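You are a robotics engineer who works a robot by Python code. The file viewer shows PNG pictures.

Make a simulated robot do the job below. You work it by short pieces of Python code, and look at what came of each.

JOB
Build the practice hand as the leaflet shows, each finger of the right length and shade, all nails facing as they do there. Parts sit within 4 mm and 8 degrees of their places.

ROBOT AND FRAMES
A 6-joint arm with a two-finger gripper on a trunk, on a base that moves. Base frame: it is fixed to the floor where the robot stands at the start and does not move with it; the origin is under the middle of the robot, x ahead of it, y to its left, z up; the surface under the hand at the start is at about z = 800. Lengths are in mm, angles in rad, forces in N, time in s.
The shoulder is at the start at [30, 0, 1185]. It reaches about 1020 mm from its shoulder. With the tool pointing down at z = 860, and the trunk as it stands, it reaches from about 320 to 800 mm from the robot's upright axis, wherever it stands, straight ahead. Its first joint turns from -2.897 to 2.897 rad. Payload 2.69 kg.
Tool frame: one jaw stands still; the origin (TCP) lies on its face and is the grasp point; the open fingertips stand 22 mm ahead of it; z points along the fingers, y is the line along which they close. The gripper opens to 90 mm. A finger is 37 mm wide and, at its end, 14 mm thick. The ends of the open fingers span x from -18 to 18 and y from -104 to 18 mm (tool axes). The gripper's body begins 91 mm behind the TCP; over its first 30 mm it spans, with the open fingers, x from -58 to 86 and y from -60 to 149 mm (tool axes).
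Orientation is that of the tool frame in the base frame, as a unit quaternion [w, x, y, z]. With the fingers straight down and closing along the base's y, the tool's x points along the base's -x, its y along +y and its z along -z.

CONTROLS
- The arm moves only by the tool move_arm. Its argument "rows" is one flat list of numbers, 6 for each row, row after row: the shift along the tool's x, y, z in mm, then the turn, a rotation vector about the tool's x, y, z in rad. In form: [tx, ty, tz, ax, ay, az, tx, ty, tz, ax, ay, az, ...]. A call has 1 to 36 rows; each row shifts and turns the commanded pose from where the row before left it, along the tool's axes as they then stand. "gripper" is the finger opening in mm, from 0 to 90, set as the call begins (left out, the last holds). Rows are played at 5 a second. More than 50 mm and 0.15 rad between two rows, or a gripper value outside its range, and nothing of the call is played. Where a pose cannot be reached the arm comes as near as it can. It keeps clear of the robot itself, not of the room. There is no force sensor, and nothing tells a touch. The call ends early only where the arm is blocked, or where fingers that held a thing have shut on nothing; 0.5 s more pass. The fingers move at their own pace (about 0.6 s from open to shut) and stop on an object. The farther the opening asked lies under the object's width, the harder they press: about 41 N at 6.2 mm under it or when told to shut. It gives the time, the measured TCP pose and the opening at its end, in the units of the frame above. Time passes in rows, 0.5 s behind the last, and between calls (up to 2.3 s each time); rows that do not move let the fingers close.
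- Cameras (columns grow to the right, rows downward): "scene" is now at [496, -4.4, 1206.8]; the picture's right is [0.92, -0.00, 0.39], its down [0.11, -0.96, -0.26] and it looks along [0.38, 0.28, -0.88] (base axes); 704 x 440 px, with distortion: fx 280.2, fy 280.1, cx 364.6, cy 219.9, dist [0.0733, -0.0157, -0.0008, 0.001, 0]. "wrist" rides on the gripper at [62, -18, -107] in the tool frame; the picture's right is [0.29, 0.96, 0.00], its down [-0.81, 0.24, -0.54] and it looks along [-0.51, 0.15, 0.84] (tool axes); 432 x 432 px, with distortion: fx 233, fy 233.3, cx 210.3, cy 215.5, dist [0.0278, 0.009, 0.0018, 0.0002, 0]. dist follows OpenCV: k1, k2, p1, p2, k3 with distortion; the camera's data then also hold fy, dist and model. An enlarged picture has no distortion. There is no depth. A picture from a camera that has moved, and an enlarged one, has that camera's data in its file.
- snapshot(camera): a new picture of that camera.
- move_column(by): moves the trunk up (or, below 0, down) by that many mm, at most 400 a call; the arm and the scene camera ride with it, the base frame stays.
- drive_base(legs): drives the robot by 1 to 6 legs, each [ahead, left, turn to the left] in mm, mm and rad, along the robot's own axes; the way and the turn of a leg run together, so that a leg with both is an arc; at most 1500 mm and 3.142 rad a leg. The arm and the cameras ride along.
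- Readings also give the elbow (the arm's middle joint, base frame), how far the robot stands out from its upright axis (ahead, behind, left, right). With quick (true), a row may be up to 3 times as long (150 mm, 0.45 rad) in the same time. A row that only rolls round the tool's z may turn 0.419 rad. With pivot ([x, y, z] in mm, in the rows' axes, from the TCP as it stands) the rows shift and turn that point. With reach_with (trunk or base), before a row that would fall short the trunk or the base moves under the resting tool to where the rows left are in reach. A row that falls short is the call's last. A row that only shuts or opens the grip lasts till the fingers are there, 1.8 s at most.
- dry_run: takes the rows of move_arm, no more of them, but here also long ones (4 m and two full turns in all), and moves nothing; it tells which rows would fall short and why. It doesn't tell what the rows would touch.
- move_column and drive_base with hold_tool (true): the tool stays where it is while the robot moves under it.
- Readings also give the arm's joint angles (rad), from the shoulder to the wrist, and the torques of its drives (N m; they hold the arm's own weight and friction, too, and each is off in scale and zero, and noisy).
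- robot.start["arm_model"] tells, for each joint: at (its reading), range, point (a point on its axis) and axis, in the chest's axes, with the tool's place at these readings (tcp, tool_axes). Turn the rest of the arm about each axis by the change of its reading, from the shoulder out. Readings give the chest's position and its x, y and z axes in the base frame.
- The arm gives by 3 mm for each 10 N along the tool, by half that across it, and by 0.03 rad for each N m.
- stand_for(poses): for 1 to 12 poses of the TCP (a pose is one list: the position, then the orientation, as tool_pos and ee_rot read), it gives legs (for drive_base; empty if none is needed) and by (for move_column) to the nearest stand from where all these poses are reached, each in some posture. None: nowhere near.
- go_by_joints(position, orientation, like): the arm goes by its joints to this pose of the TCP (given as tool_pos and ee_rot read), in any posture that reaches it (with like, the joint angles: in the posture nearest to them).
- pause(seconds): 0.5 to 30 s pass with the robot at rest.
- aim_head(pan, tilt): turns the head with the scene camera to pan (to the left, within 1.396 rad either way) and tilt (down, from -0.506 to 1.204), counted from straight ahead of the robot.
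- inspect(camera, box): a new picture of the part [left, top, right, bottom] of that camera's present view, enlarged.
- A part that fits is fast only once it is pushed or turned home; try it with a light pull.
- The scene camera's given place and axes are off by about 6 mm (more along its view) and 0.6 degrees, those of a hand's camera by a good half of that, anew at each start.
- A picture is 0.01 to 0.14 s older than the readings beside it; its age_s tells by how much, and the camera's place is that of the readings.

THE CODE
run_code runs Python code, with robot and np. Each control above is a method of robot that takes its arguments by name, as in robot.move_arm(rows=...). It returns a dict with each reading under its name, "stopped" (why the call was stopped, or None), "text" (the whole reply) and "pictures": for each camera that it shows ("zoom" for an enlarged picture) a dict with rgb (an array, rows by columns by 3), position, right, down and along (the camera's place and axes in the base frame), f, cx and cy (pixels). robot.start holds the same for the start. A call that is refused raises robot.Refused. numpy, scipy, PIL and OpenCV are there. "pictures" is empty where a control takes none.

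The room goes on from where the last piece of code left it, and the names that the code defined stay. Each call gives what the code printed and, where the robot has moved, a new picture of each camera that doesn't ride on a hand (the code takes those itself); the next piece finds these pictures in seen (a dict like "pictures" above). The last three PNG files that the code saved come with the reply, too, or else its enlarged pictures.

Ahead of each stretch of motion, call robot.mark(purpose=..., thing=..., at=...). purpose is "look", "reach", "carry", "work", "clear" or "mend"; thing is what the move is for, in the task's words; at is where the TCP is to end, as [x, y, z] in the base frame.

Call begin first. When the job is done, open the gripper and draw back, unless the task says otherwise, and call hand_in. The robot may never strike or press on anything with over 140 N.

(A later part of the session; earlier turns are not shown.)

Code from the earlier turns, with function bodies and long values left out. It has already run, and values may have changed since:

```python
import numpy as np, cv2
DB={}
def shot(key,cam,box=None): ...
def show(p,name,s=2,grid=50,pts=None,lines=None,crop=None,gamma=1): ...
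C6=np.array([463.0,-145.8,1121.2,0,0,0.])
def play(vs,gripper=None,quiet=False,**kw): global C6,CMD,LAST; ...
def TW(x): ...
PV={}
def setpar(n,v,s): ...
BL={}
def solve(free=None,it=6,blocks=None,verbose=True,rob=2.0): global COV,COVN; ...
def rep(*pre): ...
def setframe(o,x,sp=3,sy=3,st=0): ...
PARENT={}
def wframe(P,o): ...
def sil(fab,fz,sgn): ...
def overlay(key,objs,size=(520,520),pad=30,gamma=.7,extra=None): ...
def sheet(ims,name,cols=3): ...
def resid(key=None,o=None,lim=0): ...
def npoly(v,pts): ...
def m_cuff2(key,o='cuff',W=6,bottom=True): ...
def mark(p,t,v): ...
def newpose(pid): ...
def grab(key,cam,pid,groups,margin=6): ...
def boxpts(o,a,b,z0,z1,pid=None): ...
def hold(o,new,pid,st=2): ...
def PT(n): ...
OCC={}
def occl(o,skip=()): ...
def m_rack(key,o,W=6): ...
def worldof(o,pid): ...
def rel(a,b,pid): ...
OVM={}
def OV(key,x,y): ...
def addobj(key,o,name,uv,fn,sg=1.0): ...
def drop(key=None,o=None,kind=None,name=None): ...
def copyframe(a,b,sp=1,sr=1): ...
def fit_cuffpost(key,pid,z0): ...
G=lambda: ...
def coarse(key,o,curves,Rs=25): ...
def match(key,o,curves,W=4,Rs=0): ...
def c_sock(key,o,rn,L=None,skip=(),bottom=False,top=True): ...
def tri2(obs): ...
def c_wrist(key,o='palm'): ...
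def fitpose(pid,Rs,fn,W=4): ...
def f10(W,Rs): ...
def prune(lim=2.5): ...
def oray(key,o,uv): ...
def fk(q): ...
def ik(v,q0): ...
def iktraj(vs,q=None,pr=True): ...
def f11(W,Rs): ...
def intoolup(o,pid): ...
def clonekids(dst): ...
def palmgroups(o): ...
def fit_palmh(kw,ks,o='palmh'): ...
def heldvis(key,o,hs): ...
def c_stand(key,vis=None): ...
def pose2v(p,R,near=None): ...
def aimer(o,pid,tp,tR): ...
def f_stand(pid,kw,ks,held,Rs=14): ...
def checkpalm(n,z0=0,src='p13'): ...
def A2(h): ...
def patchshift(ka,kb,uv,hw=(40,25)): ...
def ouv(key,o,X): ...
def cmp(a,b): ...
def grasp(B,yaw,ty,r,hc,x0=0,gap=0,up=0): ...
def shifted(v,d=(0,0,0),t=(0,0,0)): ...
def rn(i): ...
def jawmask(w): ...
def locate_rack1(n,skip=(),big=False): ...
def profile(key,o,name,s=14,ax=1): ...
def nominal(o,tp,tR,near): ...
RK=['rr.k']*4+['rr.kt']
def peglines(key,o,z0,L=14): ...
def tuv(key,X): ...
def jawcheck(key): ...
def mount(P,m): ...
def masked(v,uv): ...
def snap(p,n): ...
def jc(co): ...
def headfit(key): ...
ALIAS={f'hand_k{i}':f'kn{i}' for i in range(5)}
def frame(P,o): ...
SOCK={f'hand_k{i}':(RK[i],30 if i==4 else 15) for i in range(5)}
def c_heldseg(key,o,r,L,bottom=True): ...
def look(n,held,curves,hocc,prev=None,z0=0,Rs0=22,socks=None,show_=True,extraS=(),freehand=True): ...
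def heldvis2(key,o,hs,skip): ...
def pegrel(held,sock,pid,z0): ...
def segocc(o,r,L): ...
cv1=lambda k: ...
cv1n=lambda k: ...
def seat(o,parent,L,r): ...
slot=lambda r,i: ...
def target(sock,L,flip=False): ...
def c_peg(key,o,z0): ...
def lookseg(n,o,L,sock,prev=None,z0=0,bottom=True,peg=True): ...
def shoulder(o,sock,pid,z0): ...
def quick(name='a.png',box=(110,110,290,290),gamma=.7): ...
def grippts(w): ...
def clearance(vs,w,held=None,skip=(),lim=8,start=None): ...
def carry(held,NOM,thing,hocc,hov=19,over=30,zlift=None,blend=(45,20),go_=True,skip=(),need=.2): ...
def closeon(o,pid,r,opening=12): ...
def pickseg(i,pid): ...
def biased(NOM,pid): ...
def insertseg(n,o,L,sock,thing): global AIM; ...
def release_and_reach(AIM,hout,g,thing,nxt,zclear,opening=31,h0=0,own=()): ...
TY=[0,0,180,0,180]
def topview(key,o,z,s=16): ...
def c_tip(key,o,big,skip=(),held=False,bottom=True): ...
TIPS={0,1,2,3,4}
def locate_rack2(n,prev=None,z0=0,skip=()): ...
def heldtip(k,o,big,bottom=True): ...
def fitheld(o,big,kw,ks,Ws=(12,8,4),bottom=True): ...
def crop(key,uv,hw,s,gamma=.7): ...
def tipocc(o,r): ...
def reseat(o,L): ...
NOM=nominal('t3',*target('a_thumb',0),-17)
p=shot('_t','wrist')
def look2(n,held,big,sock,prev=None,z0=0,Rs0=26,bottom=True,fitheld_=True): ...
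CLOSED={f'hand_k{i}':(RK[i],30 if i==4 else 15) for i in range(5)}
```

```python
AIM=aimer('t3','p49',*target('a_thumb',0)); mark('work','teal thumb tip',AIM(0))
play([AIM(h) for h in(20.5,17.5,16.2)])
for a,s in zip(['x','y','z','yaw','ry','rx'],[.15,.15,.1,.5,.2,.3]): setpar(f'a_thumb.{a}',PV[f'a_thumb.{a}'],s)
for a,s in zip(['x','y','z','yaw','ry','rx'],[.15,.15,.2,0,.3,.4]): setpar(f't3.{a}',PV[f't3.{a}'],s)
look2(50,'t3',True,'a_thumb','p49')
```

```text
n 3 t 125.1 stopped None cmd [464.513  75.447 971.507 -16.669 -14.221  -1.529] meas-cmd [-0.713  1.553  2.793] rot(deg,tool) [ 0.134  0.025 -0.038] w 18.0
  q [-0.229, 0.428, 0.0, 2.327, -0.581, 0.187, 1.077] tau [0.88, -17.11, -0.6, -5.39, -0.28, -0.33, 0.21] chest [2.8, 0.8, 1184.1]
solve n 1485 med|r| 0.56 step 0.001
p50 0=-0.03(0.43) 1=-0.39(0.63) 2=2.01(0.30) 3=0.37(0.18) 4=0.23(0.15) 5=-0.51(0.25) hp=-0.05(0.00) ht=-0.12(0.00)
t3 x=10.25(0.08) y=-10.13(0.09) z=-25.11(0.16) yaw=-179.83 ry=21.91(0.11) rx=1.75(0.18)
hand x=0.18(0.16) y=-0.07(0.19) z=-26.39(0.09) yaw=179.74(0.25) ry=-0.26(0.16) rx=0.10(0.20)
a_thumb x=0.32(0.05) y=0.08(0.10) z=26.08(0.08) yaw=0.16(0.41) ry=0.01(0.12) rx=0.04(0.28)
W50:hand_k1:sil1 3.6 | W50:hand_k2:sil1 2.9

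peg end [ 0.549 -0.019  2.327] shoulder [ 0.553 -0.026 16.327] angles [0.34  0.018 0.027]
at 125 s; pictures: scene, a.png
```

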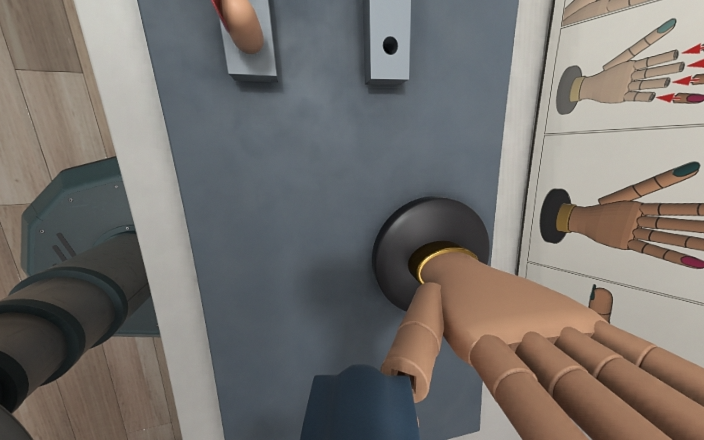

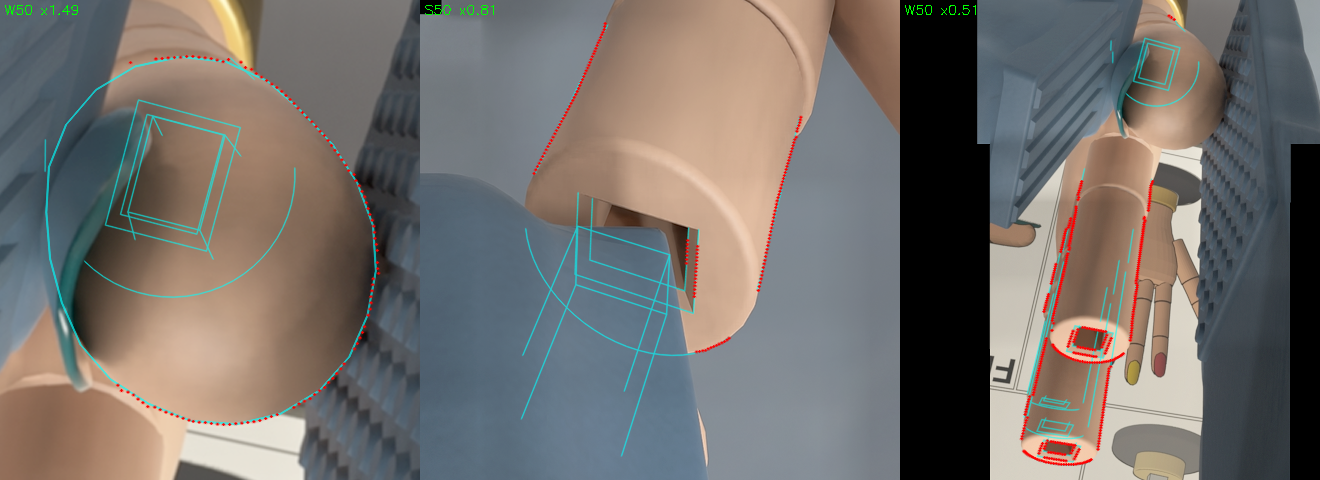

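```python
AIM=aimer('t3','p50',*target('a_thumb',0))
play([AIM(h) for h in(15,13.2,11.2,9.5)])
look2(51,'t3',True,'a_thumb','p50',fitheld_=False); s=shoulder('t3','a_thumb','p51',0)
if s[2]<10.7:
    dx,dy=np.clip(-s[:2]*.6,-.4,.4)
    play([AIM(6,dx,dy),AIM(2,dx,dy),AIM(-1.5,dx+.3,dy),AIM(-4.2,dx+.7,dy)])
    setpar('p51.0',PV['p51.0']-1.7,1); look2(52,'t3',True,'a_thumb','p51',z0=3.8,fitheld_=False)
```

```text
n 4 t 126.2 stopped None cmd [468.803  74.081 966.343 -16.984 -14.205  -1.757] meas-cmd [-0.303 -1.081  2.457] rot(deg,tool) [0.132 0.037 0.264] w 18.0
  q [-0.216, 0.449, 0.0, 2.316, -0.585, 0.171, 1.08] tau [1.41, -16.99, -0.59, -5.9, -0.26, -0.48, 0.19] chest [2.8, 0.9, 1184.1]
solve n 1398 med|r| 0.63 step 0.001
p51 0=0.37(0.41) 1=-1.21(0.61) 2=0.93(0.29) 3=0.33(0.19) 4=0.24(0.15) 5=-0.50(0.25) hp=-0.05(0.00) ht=-0.12(0.00)
t3 x=10.25 y=-10.13 z=-25.11 yaw=-179.83 ry=21.91 rx=1.75
hand x=0.11(0.17) y=0.05(0.19) z=-26.39(0.09) yaw=179.97(0.25) ry=-0.27(0.17) rx=0.24(0.20)
a_thumb x=0.30(0.06) y=0.22(0.12) z=26.10(0.10) yaw=0.17(0.50) ry=0.06(0.15) rx=0.17(0.28)
W51:hand_k1:sil1 4.4 | W51:hand_k2:sil1 3.5

peg end [ 0.129  0.521 -5.807] shoulder [0.116 0.555 8.193] angles [-0.295 -0.053 -0.14 ]
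n 4 t 127.2 stopped None cmd [476.08   72.155 954.874 -16.984 -14.205  -1.757] meas-cmd [-3.48   1.445  6.726] rot(deg,tool) [ 0.228 -0.092  0.25 ] w 18.0
  q [-0.215, 0.478, 0.0, 2.297, -0.632, 0.166, 1.126] tau [3.2, -13.79, -0.5, -7.64, -0.71, -1.15, 0.23] chest [1.9, 1.7, 1186.0]
solve n 1347 med|r| 0.64 step 0.001
p52 0=-2.14(0.39) 1=-0.44(0.58) 2=5.71(0.27) 3=0.31(0.18) 4=0.15(0.14) 5=-0.49(0.25) hp=-0.05(0.00) ht=-0.12(0.00)
t3 x=10.25 y=-10.13 z=-25.11 yaw=-179.83 ry=21.91 rx=1.75
hand x=0.21(0.17) y=-0.16(0.19) z=-26.41(0.09) yaw=180.10(0.25) ry=-0.31(0.16) rx=0.21(0.20)
a_thumb x=0.37(0.06) y=0.10(0.13) z=26.10(0.10) yaw=0.17(0.50) ry=0.02(0.16) rx=0.04(0.27)
W52:hand_k1:sil1 3.6 | W52:hand_k2:sil1 2.8

peg end [  0.082  -0.086 -14.027] shoulder [ 0.108 -0.104 -0.027] angles [-0.405  0.108  0.076]
at 127 s; pictures: scene, a.png
```

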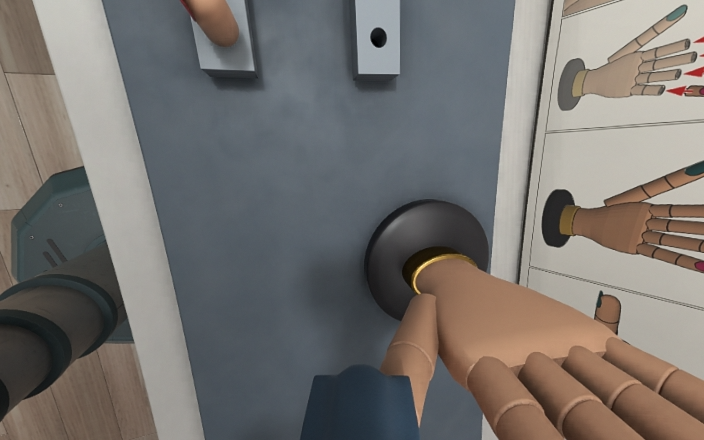

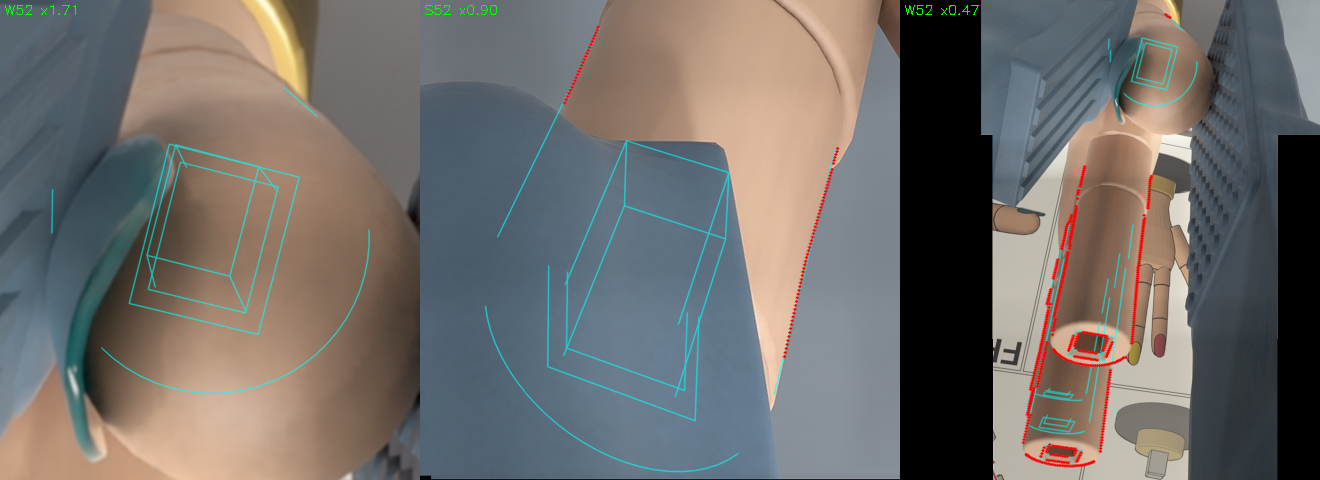

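```python
def seattip(o,parent,r):
    PARENT[o]=parent; setframe(o,[0,0,0],0,0,0); OCC[o]=(o,r+.8,0,47); CLOSED[parent]=SOCK.pop(parent)
seattip('f_thumb','a_thumb',10.5)
def tipgrasp(i,bias):
    return grasp(wframe(PV,f'tip{i}')[0]-np.array(bias),74.9 if TY[i] else -105.1,0,8.9,15.5,0,.9,0)
g=tipgrasp(2,[-.2,.6,.6])
release_and_reach(AIM,58,g,'teal thumb tip','pink fingertip',935,opening=33,own=('f_thumb','tip2','a_thumb'))
locate_rack2(53); print(intoolup('tip2','p53')); drop('W53');drop('S53')
```

```text
20 end [-0.59  0.91  0.    1.77 -0.    0.47 -0.71] maxstep [0.04 0.11 0.   0.06 0.15 0.06 0.25] min|q6| 0.16 max|q5|,|q7| [0.63 1.13]
clearances {('fixed', 'a_thumb'): (3.5, 0), ('fixed', 'f_thumb'): (0.2, 0), ('fixed', 'tip2'): (-0.3, 19)}
n 20 t 132.5 stopped None cmd [485.488 307.454 849.153  74.9     0.      0.   ] meas-cmd [-0.688  1.046  1.547] rot(deg,tool) [-0.23   0.112 -0.077] w 32.7
  q [-0.595, 0.897, 0.0, 1.775, 0.002, 0.469, -0.716] tau [1.56, -25.02, -0.51, -6.45, -0.16, -0.12, 0.16] chest [5.0, 1.4, 1183.8]
solve n 1371 med|r| 0.5 step 0.001
solve n 1372 med|r| 0.49 step 0.001
p53 0=0.49(0.01) 1=0.56(0.01) 2=0.68(0.01) 3=-0.16(0.03) 4=0.08(0.01) 5=-0.14(0.01) hp=-0.00(0.00) ht=-0.03(0.00)
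[ -0.13   -9.196 -26.059 179.857   0.028   0.14 ]
at 133 s; pictures: scene, a.png
```

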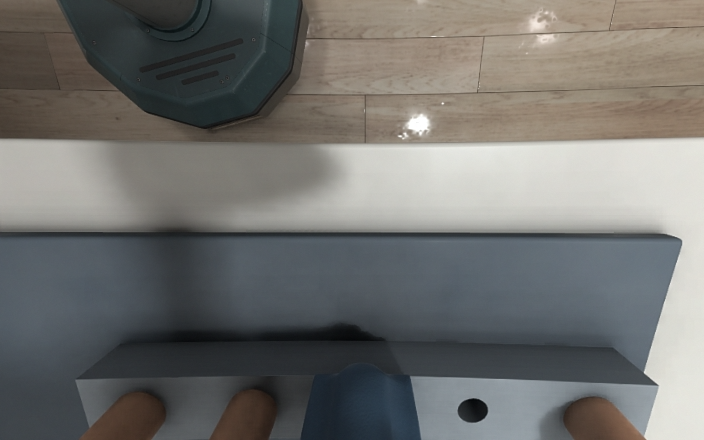

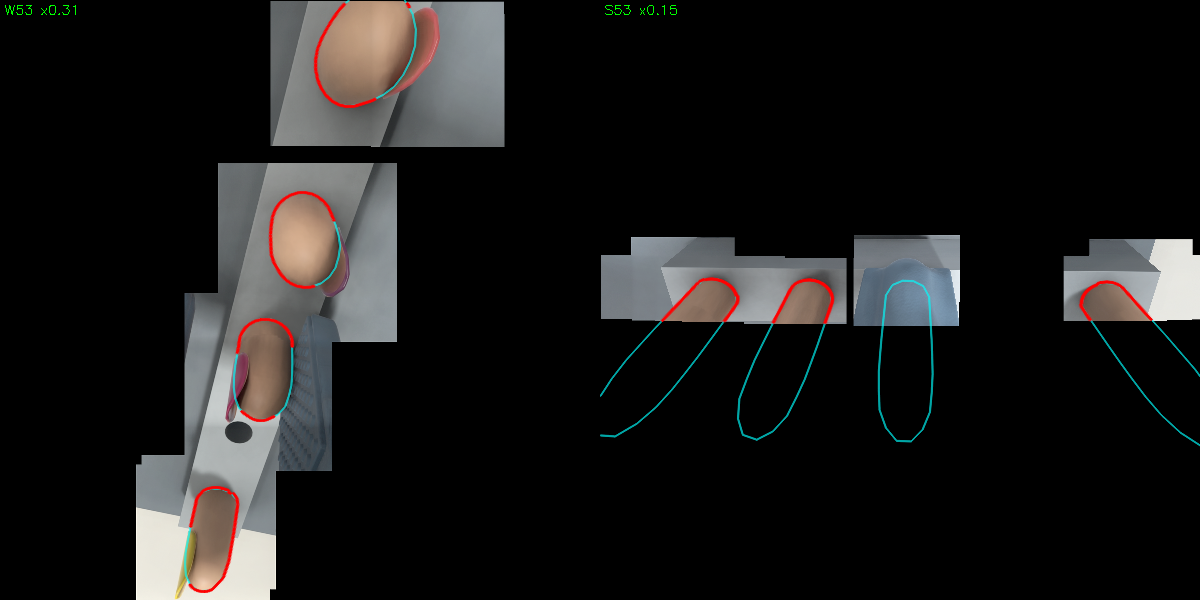

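```python
def picktip(i,pid):
    o=f't{i}'; x=intoolup(f'tip{i}',pid); gap=-x[1]-8.9; g=shifted(C6,t=(0,-(gap-.3),0)) if gap>.7 else C6
    rr=play([g,g,g] if gap>.7 else [g],gripper=12); assert 14<rr['width']<19.5
    x[1]=-8.9; x[5]=1.2; PARENT[o]='toolup'; setframe(o,x,.5,0,1.2); setpar(o+'.z',x[2],.3)
    TIPS.discard(i); OCC.pop(f'tip{i}'); return o
o=picktip(2,'p53')
NOM=nominal(o,*target('a_little',0),-17); print(NOM(0))
carry(o,NOM,'pink fingertip',tipocc(o,8.3),over=32)
look2(54,o,False,'a_little')
```

```text
n 1 t 133.5 stopped None cmd [485.488 307.454 849.153  74.9     0.      0.   ] meas-cmd [-1.288  1.146  1.847] rot(deg,tool) [-0.209  0.273 -0.077] w 15.3
  q [-0.597, 0.897, 0.0, 1.773, 0.0, 0.473, -0.712] tau [0.85, -25.65, -0.51, -6.13, -0.28, -0.06, 0.21] chest [5.0, 1.4, 1183.8]
[ 605.889   31.183 1001.54   -16.647   11.084   -1.357]
22 end [-0.02  0.74  0.    1.5   0.09  1.07  0.26] maxstep [0.05 0.08 0.   0.04 0.02 0.08 0.09] min|q6| 0.47 max|q5|,|q7| [0.09 0.71]
clearances {('fixed', 'tip1'): (7.9, 0), ('part', 'a_little'): (3.7, 22)}
n 22 t 138.1 stopped None cmd [ 609.366   30.089 1020.187  -16.647   11.084   -1.357] meas-cmd [ 0.234 -1.289  3.713] rot(deg,tool) [-0.131  0.149 -0.041] w 15.3
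  q [-0.016, 0.73, 0.0, 1.515, 0.096, 1.077, 0.255] tau [1.43, -25.56, -0.71, -9.41, -0.02, 0.13, 0.16] chest [4.2, 0.9, 1185.3]
solve n 2452 med|r| 0.55 step 0.641
p54 0=1.09(0.28) 1=-0.85(0.68) 2=1.91(0.12) 3=0.15(0.16) 4=0.28(0.10) 5=-0.11(0.26) hp=0.01(0.00) ht=-0.10(0.00)
t2 x=0.35(0.11) y=-8.25(0.07) z=-25.95(0.27) yaw=179.86 ry=0.16(0.20) rx=1.22(0.16)
hand x=0.52(0.16) y=-0.11(0.15) z=-26.36(0.09) yaw=179.91(0.26) ry=-0.04(0.13) rx=0.23(0.17)
a_little x=-0.34(0.05) y=-0.13(0.06) z=26.21(0.08) yaw=0.48(0.60) ry=-0.10(0.13) rx=-0.23(0.25)

S54:a_index:far 2.6 | S54:a_middle:far 3.1
peg end [-1.403 -0.227  6.986] shoulder [-1.432 -0.246 20.986] angles [-0.167 -0.118  0.08 ]
at 138 s; pictures: scene, a.png
```

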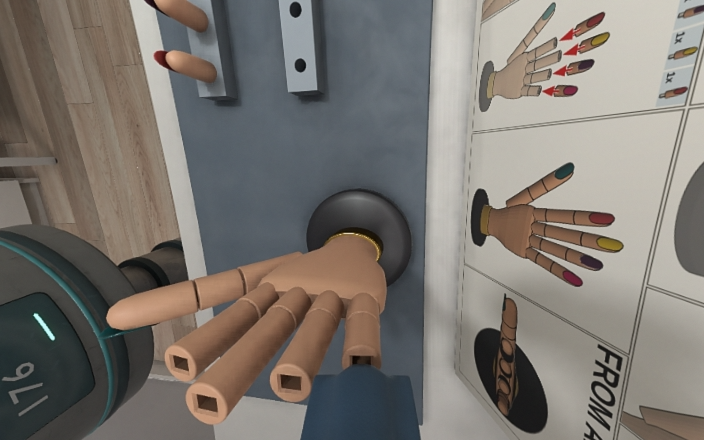

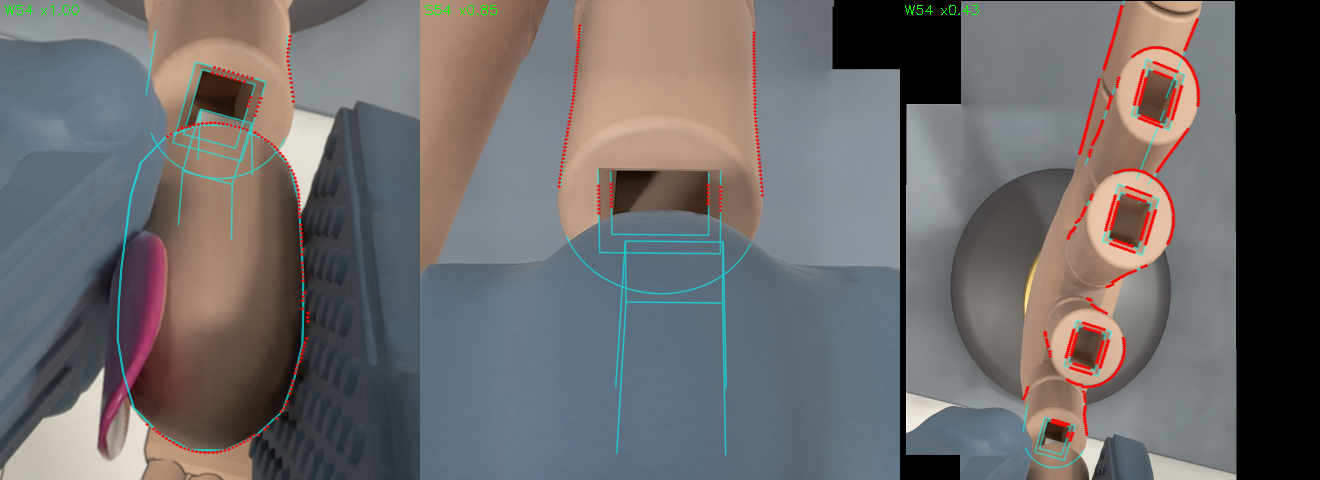

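```python
def inserttip(n,o,sock,thing):
    global AIM
    for a,s in zip(['x','y','z','yaw','ry','rx'],[.15,.15,.1,.5,.2,.3]): setpar(f'{sock}.{a}',PV[f'{sock}.{a}'],s)
    AIM=aimer(o,f'p{n}',*target(sock,0)); mark('work',thing,AIM(0))
    vs=[AIM(h) for h in(18,15.7,13.7,11.7,9.7)]; clearance(vs+[AIM(0)],16.5,None,lim=3)
    play(vs)
    look2(n+1,o,False,sock,f'p{n}',fitheld_=False); s=shoulder(o,sock,f'p{n+1}',0)
    if s[2]>10.9: print('NOT IN'); return False
    dx,dy=np.clip(-s[:2]*.6,-.4,.4); dz=9.7-s[2]
    play([AIM(h+dz,dx,dy) for h in(5.5,1.5,-2,-4.8)])
    look2(n+2,o,False,sock,f'p{n+1}',z0=4.8,fitheld_=False)
    A=AIM; AIM=lambda h:A(h+dz,dx,dy)
    return shoulder(o,sock,f'p{n+2}',0)[2]<.7
print(inserttip(54,'t2','a_little','pink fingertip'))
```

```text
clearances {('swing', 'a_ring'): (1.8, 6), ('fixed', 'a_little'): (1.7, 6), ('fixed', 'a_ring'): (3.0, 6)}
n 5 t 139.7 stopped None cmd [ 605.796   30.87  1009.409  -16.477   10.966   -1.469] meas-cmd [-1.096  0.23   0.791] rot(deg,tool) [-0.137  0.395  0.009] w 15.3
  q [-0.017, 0.737, 0.0, 1.536, 0.098, 1.047, 0.253] tau [1.08, -25.06, -0.63, -9.34, -0.13, 0.09, 0.19] chest [4.3, 0.9, 1185.3]
solve n 2301 med|r| 0.59 step 0.749
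p55 0=1.19(0.39) 1=-0.85(0.66) 2=0.68(0.14) 3=0.23(0.18) 4=0.58(0.12) 5=-0.09(0.26) hp=0.02(0.00) ht=-0.11(0.00)
t2 x=0.35 y=-8.25 z=-25.95 yaw=179.86 ry=0.16 rx=1.22
hand x=0.75(0.16) y=-0.10(0.16) z=-26.38(0.09) yaw=180.04(0.26) ry=-0.12(0.14) rx=0.20(0.19)
a_little x=0.14(0.06) y=0.03(0.08) z=26.21(0.10) yaw=0.48(0.50) ry=-0.29(0.16) rx=-0.22(0.24)

S55:a_index:far 2.9 | S55:a_middle:far 3.3 | S55:a_ring:far 2.9
peg end [-0.196 -0.106 -5.491] shoulder [-0.202 -0.125  8.509] angles [-0.157 -0.021  0.081]
n 4 t 140.7 stopped None cmd [603.214  31.578 996.372 -16.477  10.966  -1.469] meas-cmd [ 0.686 -0.078  5.528] rot(deg,tool) [-0.067  0.15   0.126] w 15.3
  q [-0.019, 0.749, 0.0, 1.545, 0.098, 1.025, 0.251] tau [0.86, -20.51, -0.67, -5.9, -0.24, 0.14, 0.22] chest [3.8, 0.9, 1185.4]
solve n 1930 med|r| 1.09 step 0.932
p56 0=3.02(0.26) 1=-0.97(0.64) 2=5.33(0.13) 3=0.25(0.19) 4=0.49(0.09) 5=-0.09(0.26) hp=0.04(0.01) ht=-0.11(0.00)
t2 x=0.35 y=-8.25 z=-25.95 yaw=179.86 ry=0.16 rx=1.22
hand x=0.46(0.16) y=-0.38(0.17) z=-26.49(0.10) yaw=180.04(0.26) ry=-0.35(0.12) rx=0.27(0.20)
a_little x=-0.03(0.07) y=-0.10(0.10) z=26.21(0.10) yaw=0.48(0.50) ry=-0.33(0.17) rx=-0.51(0.26)
W56:a_index:in3 -4.6 | W56:a_index:out3 -4.8 | W56:a_index:far -3.1 | W56:a_middle:far -3.1 | W56:hand_k0:sil-1 2.8 | W56:hand_k1:sil-1 2.5
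S56:T:j3 -2.9 | S56:T:j4 -3.8 | S56:a_index:out3 4.0 | S56:a_index:sil-1 -2.9
peg end [ -0.655  -0.362 -13.669] shoulder [-0.575 -0.439  0.331] angles [-0.14   0.328  0.317]
True
at 141 s; pictures: scene, a.png
```

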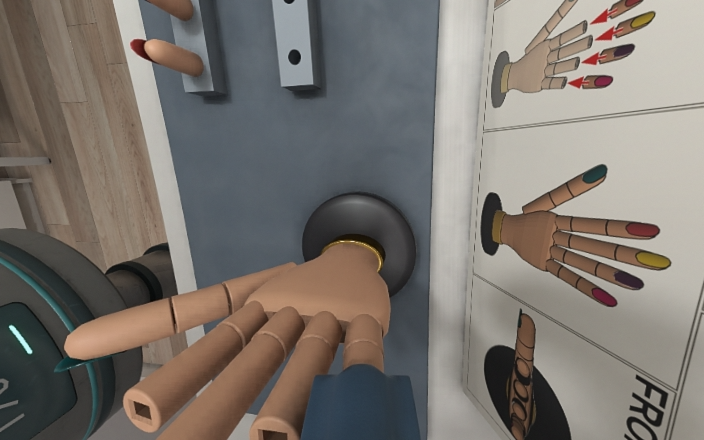

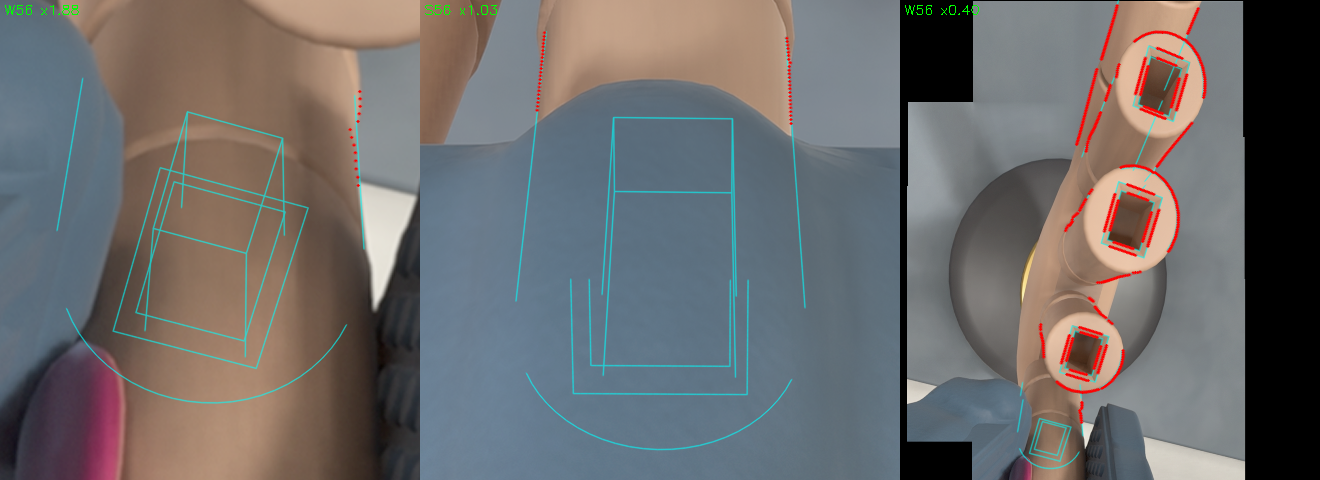

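```python
seattip('f_little','a_little',9)
g=tipgrasp(1,[.3,.2,.6])
release_and_reach(AIM,62,g,'pink fingertip','purple fingertip',935,opening=31,own=('f_little','tip1','a_little'))
locate_rack2(57); print(intoolup('tip1','p57')); drop('W57');drop('S57')
```

```text
20 end [-0.52  0.89  0.    1.82 -0.    0.43  2.35] maxstep [0.05 0.08 0.   0.06 0.03 0.09 0.2 ] min|q6| 0.43 max|q5|,|q7| [0.14 2.35]
clearances {('fixed', 'a_ring'): (3.9, 0), ('fixed', 'f_little'): (0.0, 0), ('fixed', 'tip1'): (-0.3, 19)}
n 20 t 146.0 stopped None cmd [ 493.543  264.095  849.118 -105.1      0.       0.   ] meas-cmd [-0.243  0.105  2.482] rot(deg,tool) [-0.07   0.091 -0.146] w 31.1
  q [-0.52, 0.874, 0.0, 1.834, -0.002, 0.428, 2.356] tau [1.13, -24.92, -0.73, -5.78, -0.2, -0.24, 0.17] chest [3.7, 2.0, 1184.4]
solve n 696 med|r| 0.86 step 0.001
solve n 697 med|r| 0.77 step 0.001
p57 0=1.31(0.02) 1=0.32(0.02) 2=0.80(0.02) 3=-0.16(0.06) 4=-0.02(0.02) 5=0.09(0.01) hp=0.10(0.00) ht=-0.14(0.00)
[   0.382  -10.82   -26.174 -179.913   -0.017    0.184]
at 146 s; pictures: scene, a.png
```

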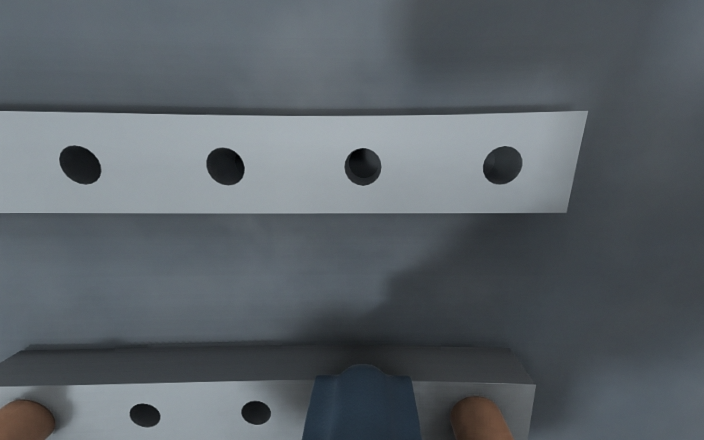

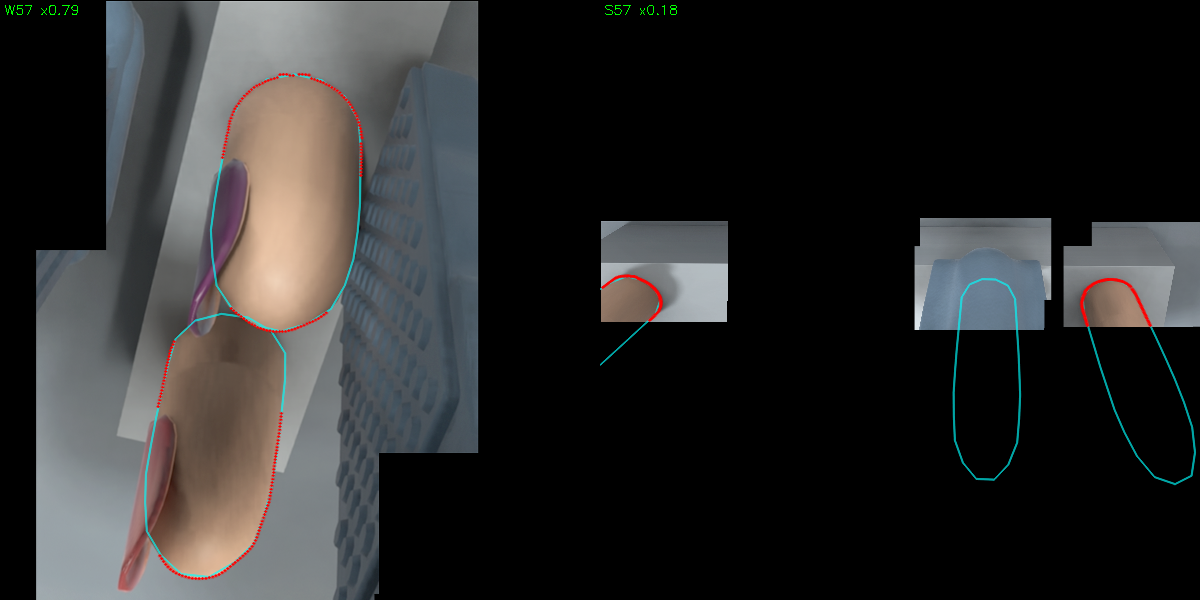

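```python
o=picktip(1,'p57'); setpar(o+'.y',-8.4,.5)
for a,v,s in zip(['x','y','z','yaw','ry','rx'],[.45,-.15,-26.38,180,-.2,.2],[.3,.3,.1,.4,.3,.3]): setpar(f'hand.{a}',v,s)
for oo,L in[('a_index',40.1),('a_middle',52.2),('a_ring',40.1),('a_little',26.1)]: reseat(oo,L)
NOM=biased(nominal(o,*target('a_ring',0),-17),'p55'); print(NOM(0))
carry(o,NOM,'purple fingertip',tipocc(o,8.3),over=32)
look2(58,o,False,'a_ring','p54')
```

```text
n 3 t 146.7 stopped None cmd [ 491.979  264.517  849.118 -105.1      0.       0.   ] meas-cmd [-0.679  1.383  2.482] rot(deg,tool) [ 0.091  0.07  -0.146] w 15.3
  q [-0.522, 0.873, 0.0, 1.838, -0.002, 0.429, 2.358] tau [0.66, -24.18, -0.49, -6.23, -0.2, -0.15, 0.21] chest [3.7, 1.9, 1184.4]
[ 575.634   40.133 1018.057  -17.054    2.496   -1.221]
22 end [-0.06  0.58  0.    1.75  0.05  0.85  0.32] maxstep [0.04 0.08 0.   0.02 0.01 0.08 0.17] min|q6| 0.43 max|q5|,|q7| [0.05 2.36]
clearances {('fixed', 'tip0'): (7.2, 0), ('part', 'a_ring'): (2.9, 22), ('swing', 'f_little'): (7.8, 22)}
n 22 t 151.5 stopped None cmd [ 576.632   39.9   1037.029  -17.054    2.496   -1.221] meas-cmd [ 0.468 -1.1    2.171] rot(deg,tool) [0.115 0.216 0.303] w 14.7
  q [-0.058, 0.569, 0.0, 1.754, 0.045, 0.853, 0.328] tau [1.49, -21.99, -0.55, -8.97, -0.06, -0.15, 0.18] chest [4.1, 0.4, 1185.0]
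solve n 2020 med|r| 0.61 step 0.013
p58 0=1.66(0.71) 1=-1.11(0.72) 2=1.46(0.13) 3=0.27(0.18) 4=0.30(0.18) 5=-0.04(0.26) hp=-0.02(0.00) ht=-0.11(0.00)
t1 x=0.56(0.11) y=-8.36(0.07) z=-26.19(0.27) yaw=-179.91 ry=0.56(0.20) rx=1.16(0.16)
hand x=0.49(0.19) y=-0.12(0.17) z=-26.38(0.10) yaw=180.09(0.26) ry=-0.11(0.20) rx=0.12(0.19)
a_ring x=-0.37(0.07) y=-0.14(0.07) z=40.17(0.08) yaw=0.29(0.71) ry=-0.13(0.11) rx=0.08(0.14)

S58:a_ring:in3 5.9
peg end [-0.793  0.108  5.725] shoulder [-0.575  0.107 19.723] angles [-0.438  0.892 -0.001]
at 152 s; pictures: scene, a.png
```

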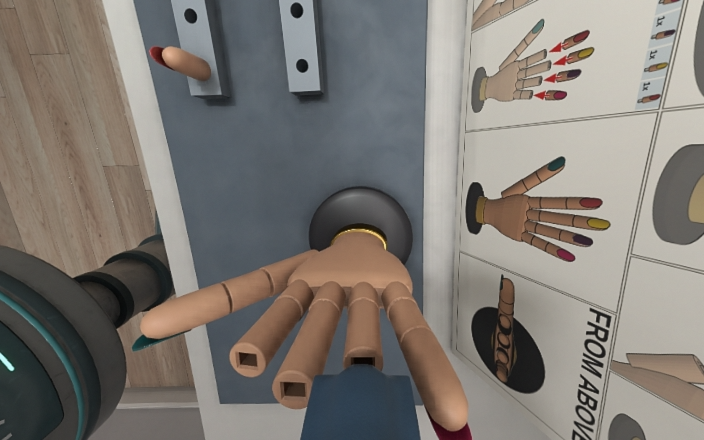

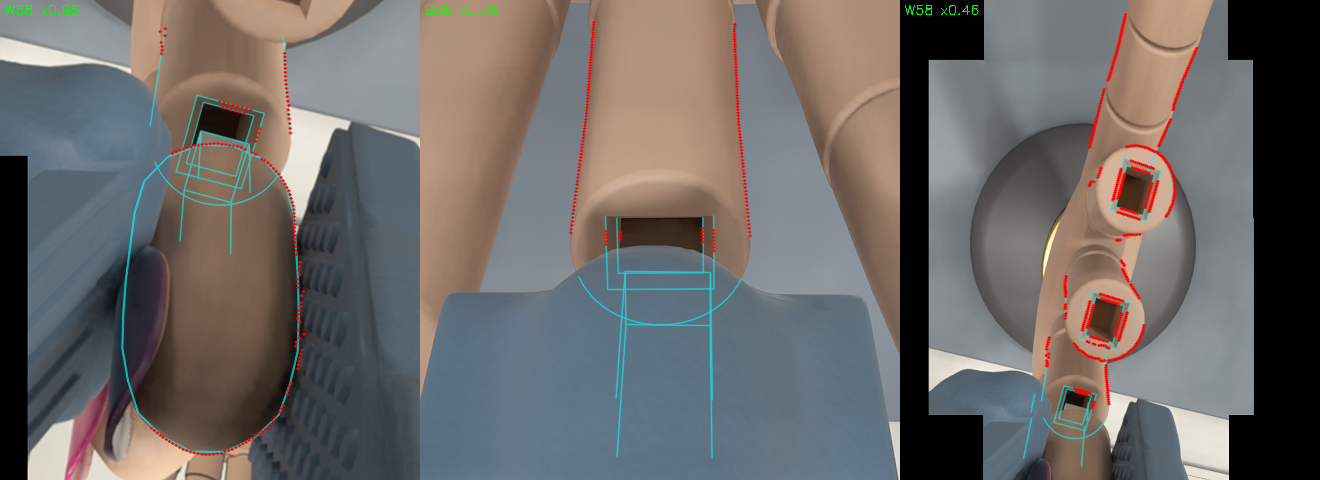

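```python
print(inserttip(58,'t1','a_ring','purple fingertip'))
```

```text
clearances {('fixed', 'a_middle'): (2.4, 6), ('swing', 'a_middle'): (-0.3, 6), ('fixed', 'a_ring'): (2.5, 6)}
n 5 t 153.0 stopped None cmd [ 575.882   40.18  1027.071  -16.619    3.389   -1.242] meas-cmd [-1.182  0.72   2.129] rot(deg,tool) [ 0.077 -0.212  0.253] w 14.7
  q [-0.058, 0.585, 0.0, 1.758, 0.051, 0.843, 0.318] tau [1.82, -22.09, -0.73, -8.52, -0.12, -0.14, 0.14] chest [4.1, 0.4, 1185.0]
solve n 1928 med|r| 0.68 step 0.008
p59 0=1.34(0.68) 1=-0.95(0.70) 2=0.97(0.13) 3=0.32(0.18) 4=0.14(0.18) 5=-0.01(0.26) hp=-0.01(0.00) ht=-0.11(0.00)
t1 x=0.56 y=-8.36 z=-26.19 yaw=-179.91 ry=0.56 rx=1.16
hand x=0.97(0.18) y=-0.06(0.16) z=-26.37(0.09) yaw=180.04(0.26) ry=-0.09(0.20) rx=0.11(0.19)
a_ring x=0.11(0.07) y=-0.15(0.08) z=40.17(0.10) yaw=0.29(0.50) ry=0.08(0.13) rx=0.20(0.23)

S59:a_middle:far 3.0
peg end [ 0.198 -0.032 -4.812] shoulder [ 0.178 -0.017  9.188] angles [ 0.008 -0.08  -0.061]
n 4 t 154.0 stopped None cmd [ 575.237   40.312 1013.098  -16.619    3.389   -1.242] meas-cmd [-1.237 -0.912  7.202] rot(deg,tool) [ 0.177 -0.34   0.141] w 15.1
  q [-0.058, 0.6, 0.0, 1.761, 0.049, 0.82, 0.319] tau [0.8, -17.01, -0.72, -5.76, -0.15, -0.18, 0.21] chest [4.1, -0.2, 1184.5]
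solve n 1844 med|r| 0.65 step 0.002
p60 0=1.58(0.66) 1=-1.13(0.68) 2=5.62(0.12) 3=0.25(0.19) 4=-0.09(0.18) 5=0.02(0.26) hp=-0.01(0.00) ht=-0.11(0.00)
t1 x=0.56 y=-8.36 z=-26.19 yaw=-179.91 ry=0.56 rx=1.16
hand x=0.83(0.19) y=-0.05(0.17) z=-26.37(0.09) yaw=180.05(0.26) ry=-0.15(0.20) rx=0.13(0.20)
a_ring x=0.06(0.08) y=-0.13(0.09) z=40.17(0.10) yaw=0.28(0.50) ry=-0.40(0.14) rx=0.11(0.25)


peg end [ -0.118   0.125 -14.141] shoulder [ 0.054  0.142 -0.143] angles [-0.039  0.704 -0.07 ]
True
at 154 s; pictures: scene, a.png
```

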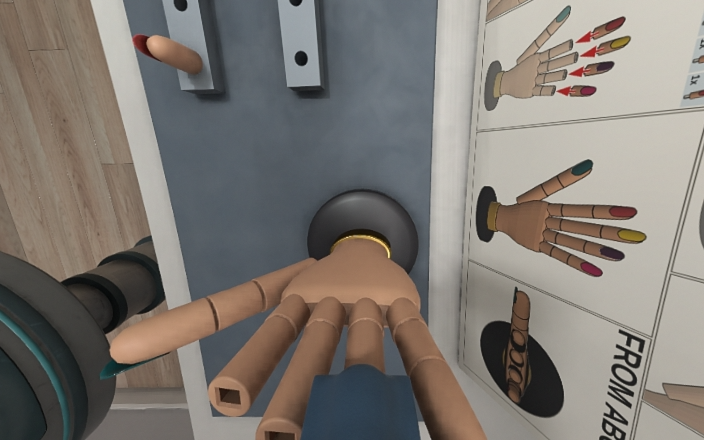

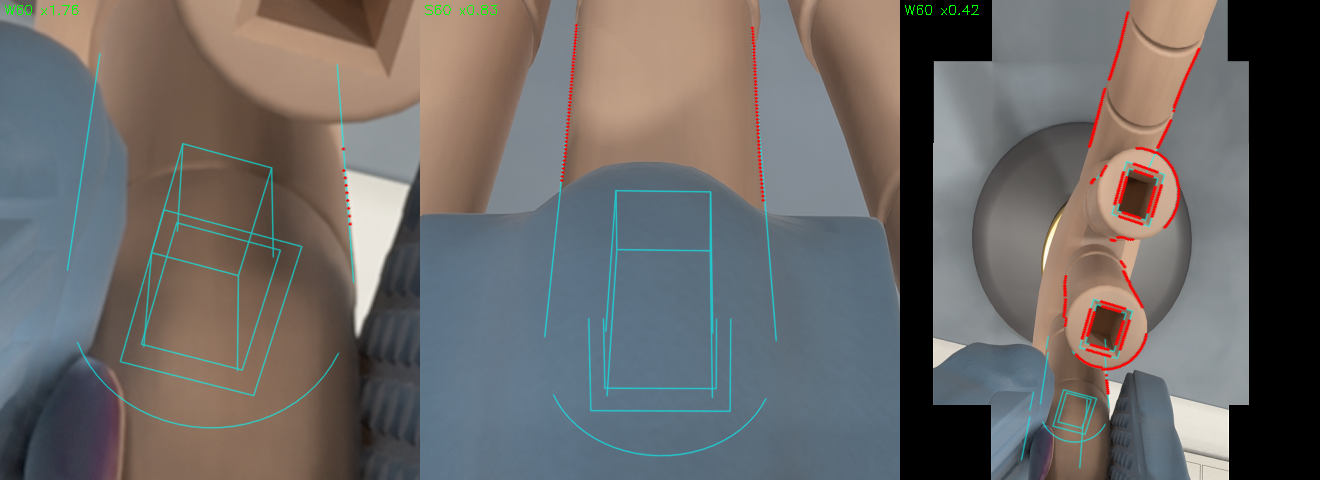

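```python
seattip('f_ring','a_ring',9)
g=tipgrasp(0,[1.0,.3,.8])
release_and_reach(AIM,62,g,'purple fingertip','red fingertip',935,opening=31,own=('f_ring','tip0','a_ring'))
locate_rack2(61,'p57'); print(intoolup('tip0','p61')); drop('W61');drop('S61')
```

```text
20 end [-0.46  0.86  0.    1.92 -0.    0.37  2.3 ] maxstep [0.04 0.08 0.   0.04 0.01 0.09 0.17] min|q6| 0.37 max|q5|,|q7| [0.06 2.3 ]
clearances {('fixed', 'a_middle'): (3.9, 0), ('fixed', 'f_ring'): (-0.1, 0), ('fixed', 'tip0'): (-0.9, 18)}
n 20 t 158.9 stopped None cmd [ 482.398  225.327  848.874 -105.1      0.       0.   ] meas-cmd [-0.898  2.073  2.026] rot(deg,tool) [0.182 0.139 0.175] w 31.1
  q [-0.463, 0.843, 0.0, 1.927, 0.009, 0.368, 2.29] tau [1.23, -23.59, -0.6, -5.45, -0.12, -0.26, 0.12] chest [4.4, 0.4, 1184.6]
solve n 303 med|r| 0.65 step 0.0
solve n 301 med|r| 0.67 step 0.001
p61 0=1.23(0.04) 1=0.23(0.06) 2=0.25(0.10) 3=0.26(0.10) 4=0.07(0.07) 5=0.19(0.10) hp=0.11(0.00) ht=-0.14(0.00)
[   0.063   -9.926  -25.499 -179.81     0.093   -0.255]
at 159 s; pictures: scene, a.png
```

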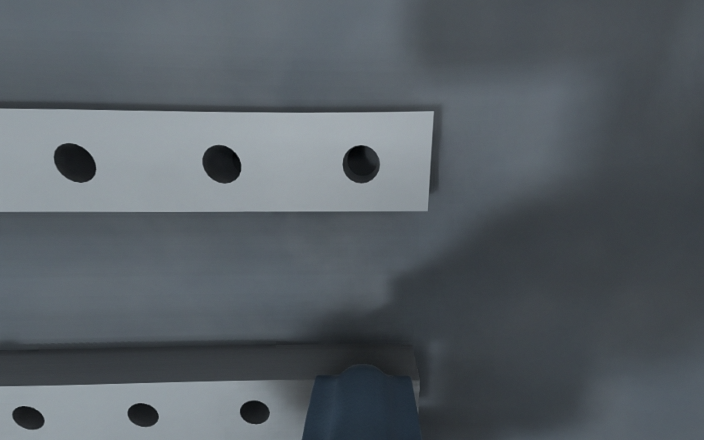

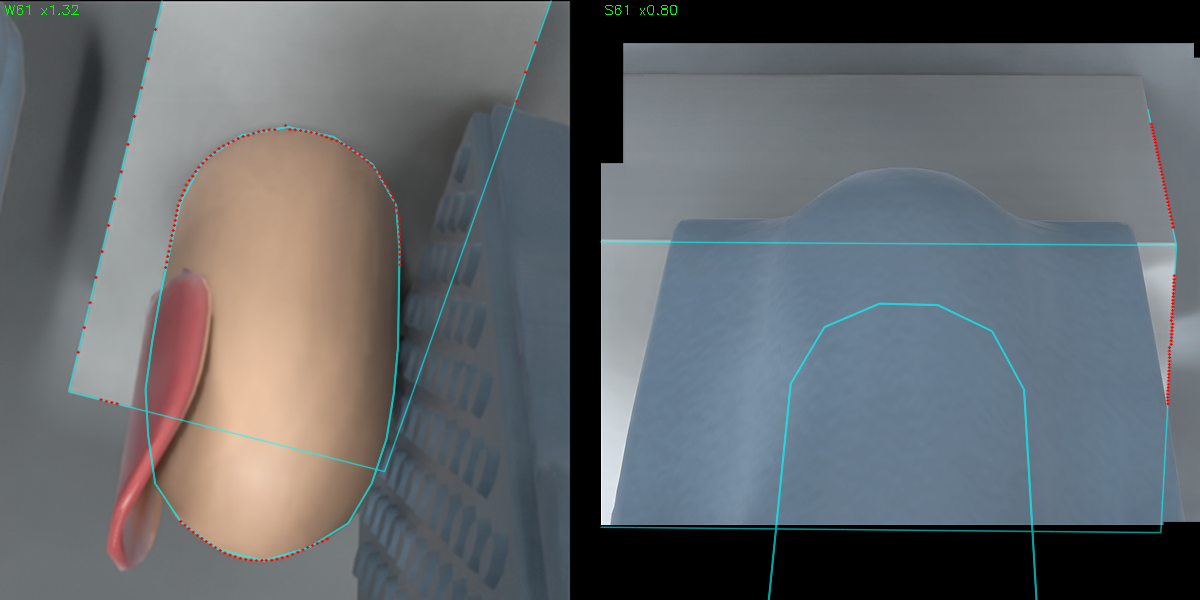

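```python
o=picktip(0,'p61'); setpar(o+'.y',-8.35,.5); setpar(o+'.x',PV[o+'.x']+.3,.5)
for oo,L in[('a_index',40.1),('a_middle',52.2),('a_ring',40.1)]: reseat(oo,L)
NOM=biased(nominal(o,*target('a_index',0),-17),'p59'); print(NOM(0))
carry(o,NOM,'red fingertip',tipocc(o,8.3),over=32)
look2(62,o,False,'a_index','p58')
```

```text
n 3 t 160.1 stopped None cmd [ 481.697  225.516  848.874 -105.1      0.       0.   ] meas-cmd [-0.997  0.984  1.826] rot(deg,tool) [-0.161  0.021  0.105] w 15.1
  q [-0.466, 0.841, 0.0, 1.93, -0.003, 0.365, 2.306] tau [0.82, -23.08, -0.7, -4.87, -0.16, -0.02, 0.16] chest [4.4, 0.3, 1184.6]
[ 521.686   56.341 1015.8    -16.989   -6.911   -1.405]
22 end [-0.13  0.42  0.    2.06 -0.05  0.55  0.47] maxstep [0.04 0.08 0.   0.01 0.02 0.08 0.18] min|q6| 0.36 max|q5|,|q7| [0.1  2.31]
clearances {('part', 'a_index'): (2.9, 22)}
n 22 t 164.9 stopped None cmd [ 519.524   57.04  1034.664  -16.989   -6.911   -1.405] meas-cmd [-2.824 -1.04   3.336] rot(deg,tool) [0.299 0.234 0.136] w 15.1
  q [-0.131, 0.403, 0.0, 2.063, -0.054, 0.559, 0.471] tau [1.58, -17.84, -0.6, -7.7, -0.18, -0.43, 0.13] chest [2.8, 0.6, 1184.2]
solve n 1240 med|r| 0.58 step 0.003
p62 0=0.41(0.70) 1=-1.26(0.72) 2=2.32(0.19) 3=0.28(0.18) 4=0.54(0.17) 5=0.08(0.26) hp=-0.04(0.00) ht=-0.11(0.00)
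t0 x=-0.48(0.11) y=-8.59(0.07) z=-25.64(0.28) yaw=-179.81 ry=0.45(0.20) rx=2.16(0.17)
hand x=0.06(0.20) y=-0.08(0.18) z=-26.37(0.10) yaw=180.12(0.26) ry=-0.48(0.20) rx=0.00(0.19)
a_index x=0.42(0.08) y=0.14(0.12) z=40.13(0.09) yaw=0.12(0.85) ry=0.20(0.13) rx=0.15(0.19)


peg end [1.379 0.457 6.056] shoulder [ 1.397  0.235 20.054] angles [-0.259  0.077  0.91 ]
at 165 s; pictures: scene, a.png
```

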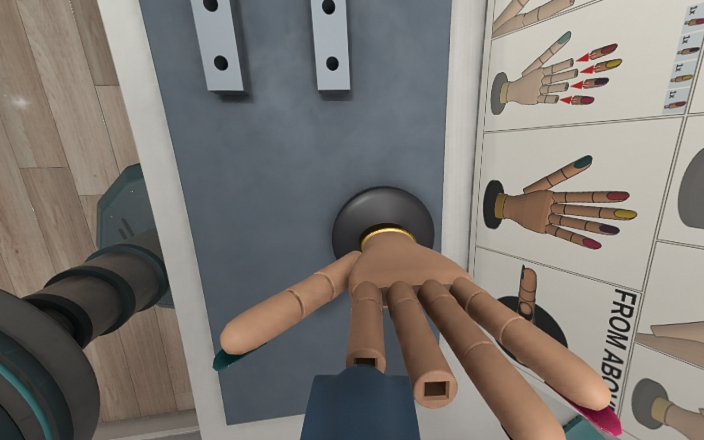

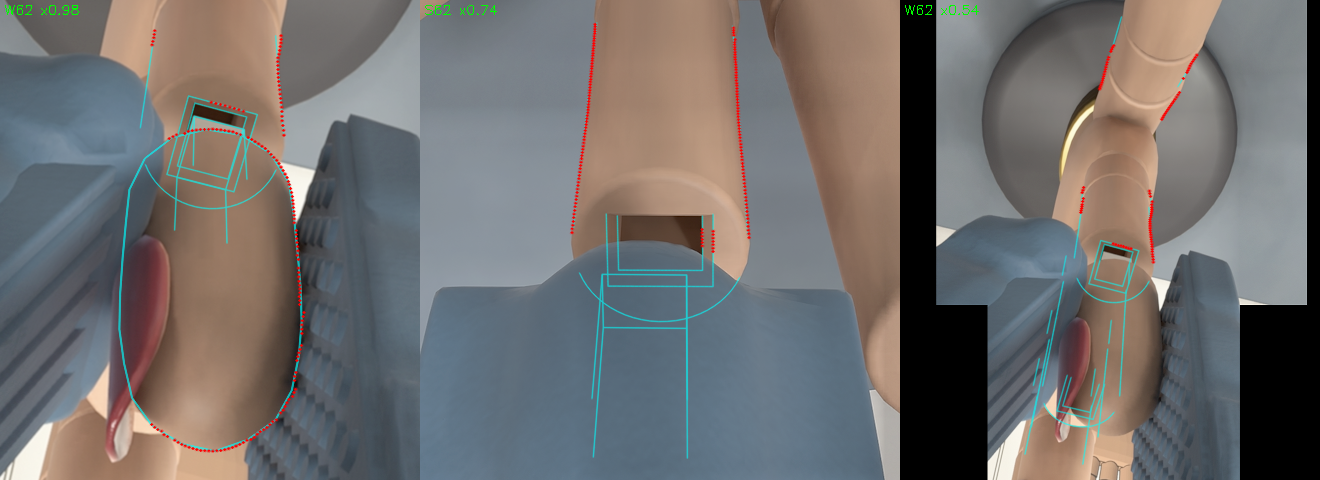

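```python
print(inserttip(62,'t0','a_index','red fingertip'))
```

```text
clearances {('swing', 'a_middle'): (1.6, 6), ('fixed', 'a_index'): (1.5, 6)}
n 5 t 166.1 stopped None cmd [ 521.944   56.138 1024.686  -16.73    -6.832   -2.285] meas-cmd [-0.244  0.762  2.414] rot(deg,tool) [ 0.147  0.193 -0.014] w 15.1
  q [-0.119, 0.424, 0.0, 2.065, -0.021, 0.527, 0.426] tau [1.43, -18.96, -0.64, -7.75, -0.16, -0.43, 0.16] chest [2.9, 0.5, 1184.2]
solve n 1284 med|r| 0.67 step 0.001
p63 0=0.95(0.66) 1=-1.14(0.69) 2=1.68(0.19) 3=0.17(0.18) 4=0.54(0.17) 5=-0.03(0.26) hp=-0.04(0.00) ht=-0.11(0.00)
t0 x=-0.48 y=-8.59 z=-25.64 yaw=-179.81 ry=0.45 rx=2.16
hand x=0.48(0.19) y=-0.27(0.16) z=-26.37(0.09) yaw=179.86(0.26) ry=-0.27(0.19) rx=0.08(0.19)
a_index x=0.16(0.07) y=0.12(0.09) z=40.13(0.10) yaw=0.13(0.50) ry=0.17(0.13) rx=-0.10(0.21)


peg end [-0.27  -0.176 -4.868] shoulder [-0.311 -0.186  9.132] angles [ 0.359 -0.165  0.039]
n 4 t 167.2 stopped None cmd [ 523.291   55.579 1010.829  -16.73    -6.832   -2.285] meas-cmd [-2.891 -0.479  6.171] rot(deg,tool) [ 0.13   0.08  -0.015] w 15.1
  q [-0.119, 0.447, 0.0, 2.065, -0.026, 0.504, 0.431] tau [1.41, -12.8, -0.63, -5.25, -0.29, -0.47, 0.21] chest [1.6, 0.8, 1184.7]
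solve n 1142 med|r| 0.67 step 0.001
p64 0=0.69(0.64) 1=-1.22(0.66) 2=6.47(0.18) 3=0.22(0.18) 4=0.55(0.17) 5=-0.09(0.26) hp=-0.04(0.00) ht=-0.11(0.00)
t0 x=-0.48 y=-8.59 z=-25.64 yaw=-179.81 ry=0.45 rx=2.16
hand x=0.58(0.19) y=-0.30(0.16) z=-26.36(0.09) yaw=179.93(0.26) ry=-0.27(0.20) rx=0.03(0.19)
a_index x=0.21(0.08) y=0.15(0.10) z=40.13(0.10) yaw=0.13(0.50) ry=0.16(0.14) rx=-0.15(0.22)


peg end [ -0.365  -0.04  -14.002] shoulder [-0.405 -0.086 -0.002] angles [ 0.347 -0.164  0.184]
True
at 167 s; pictures: scene, a.png
```

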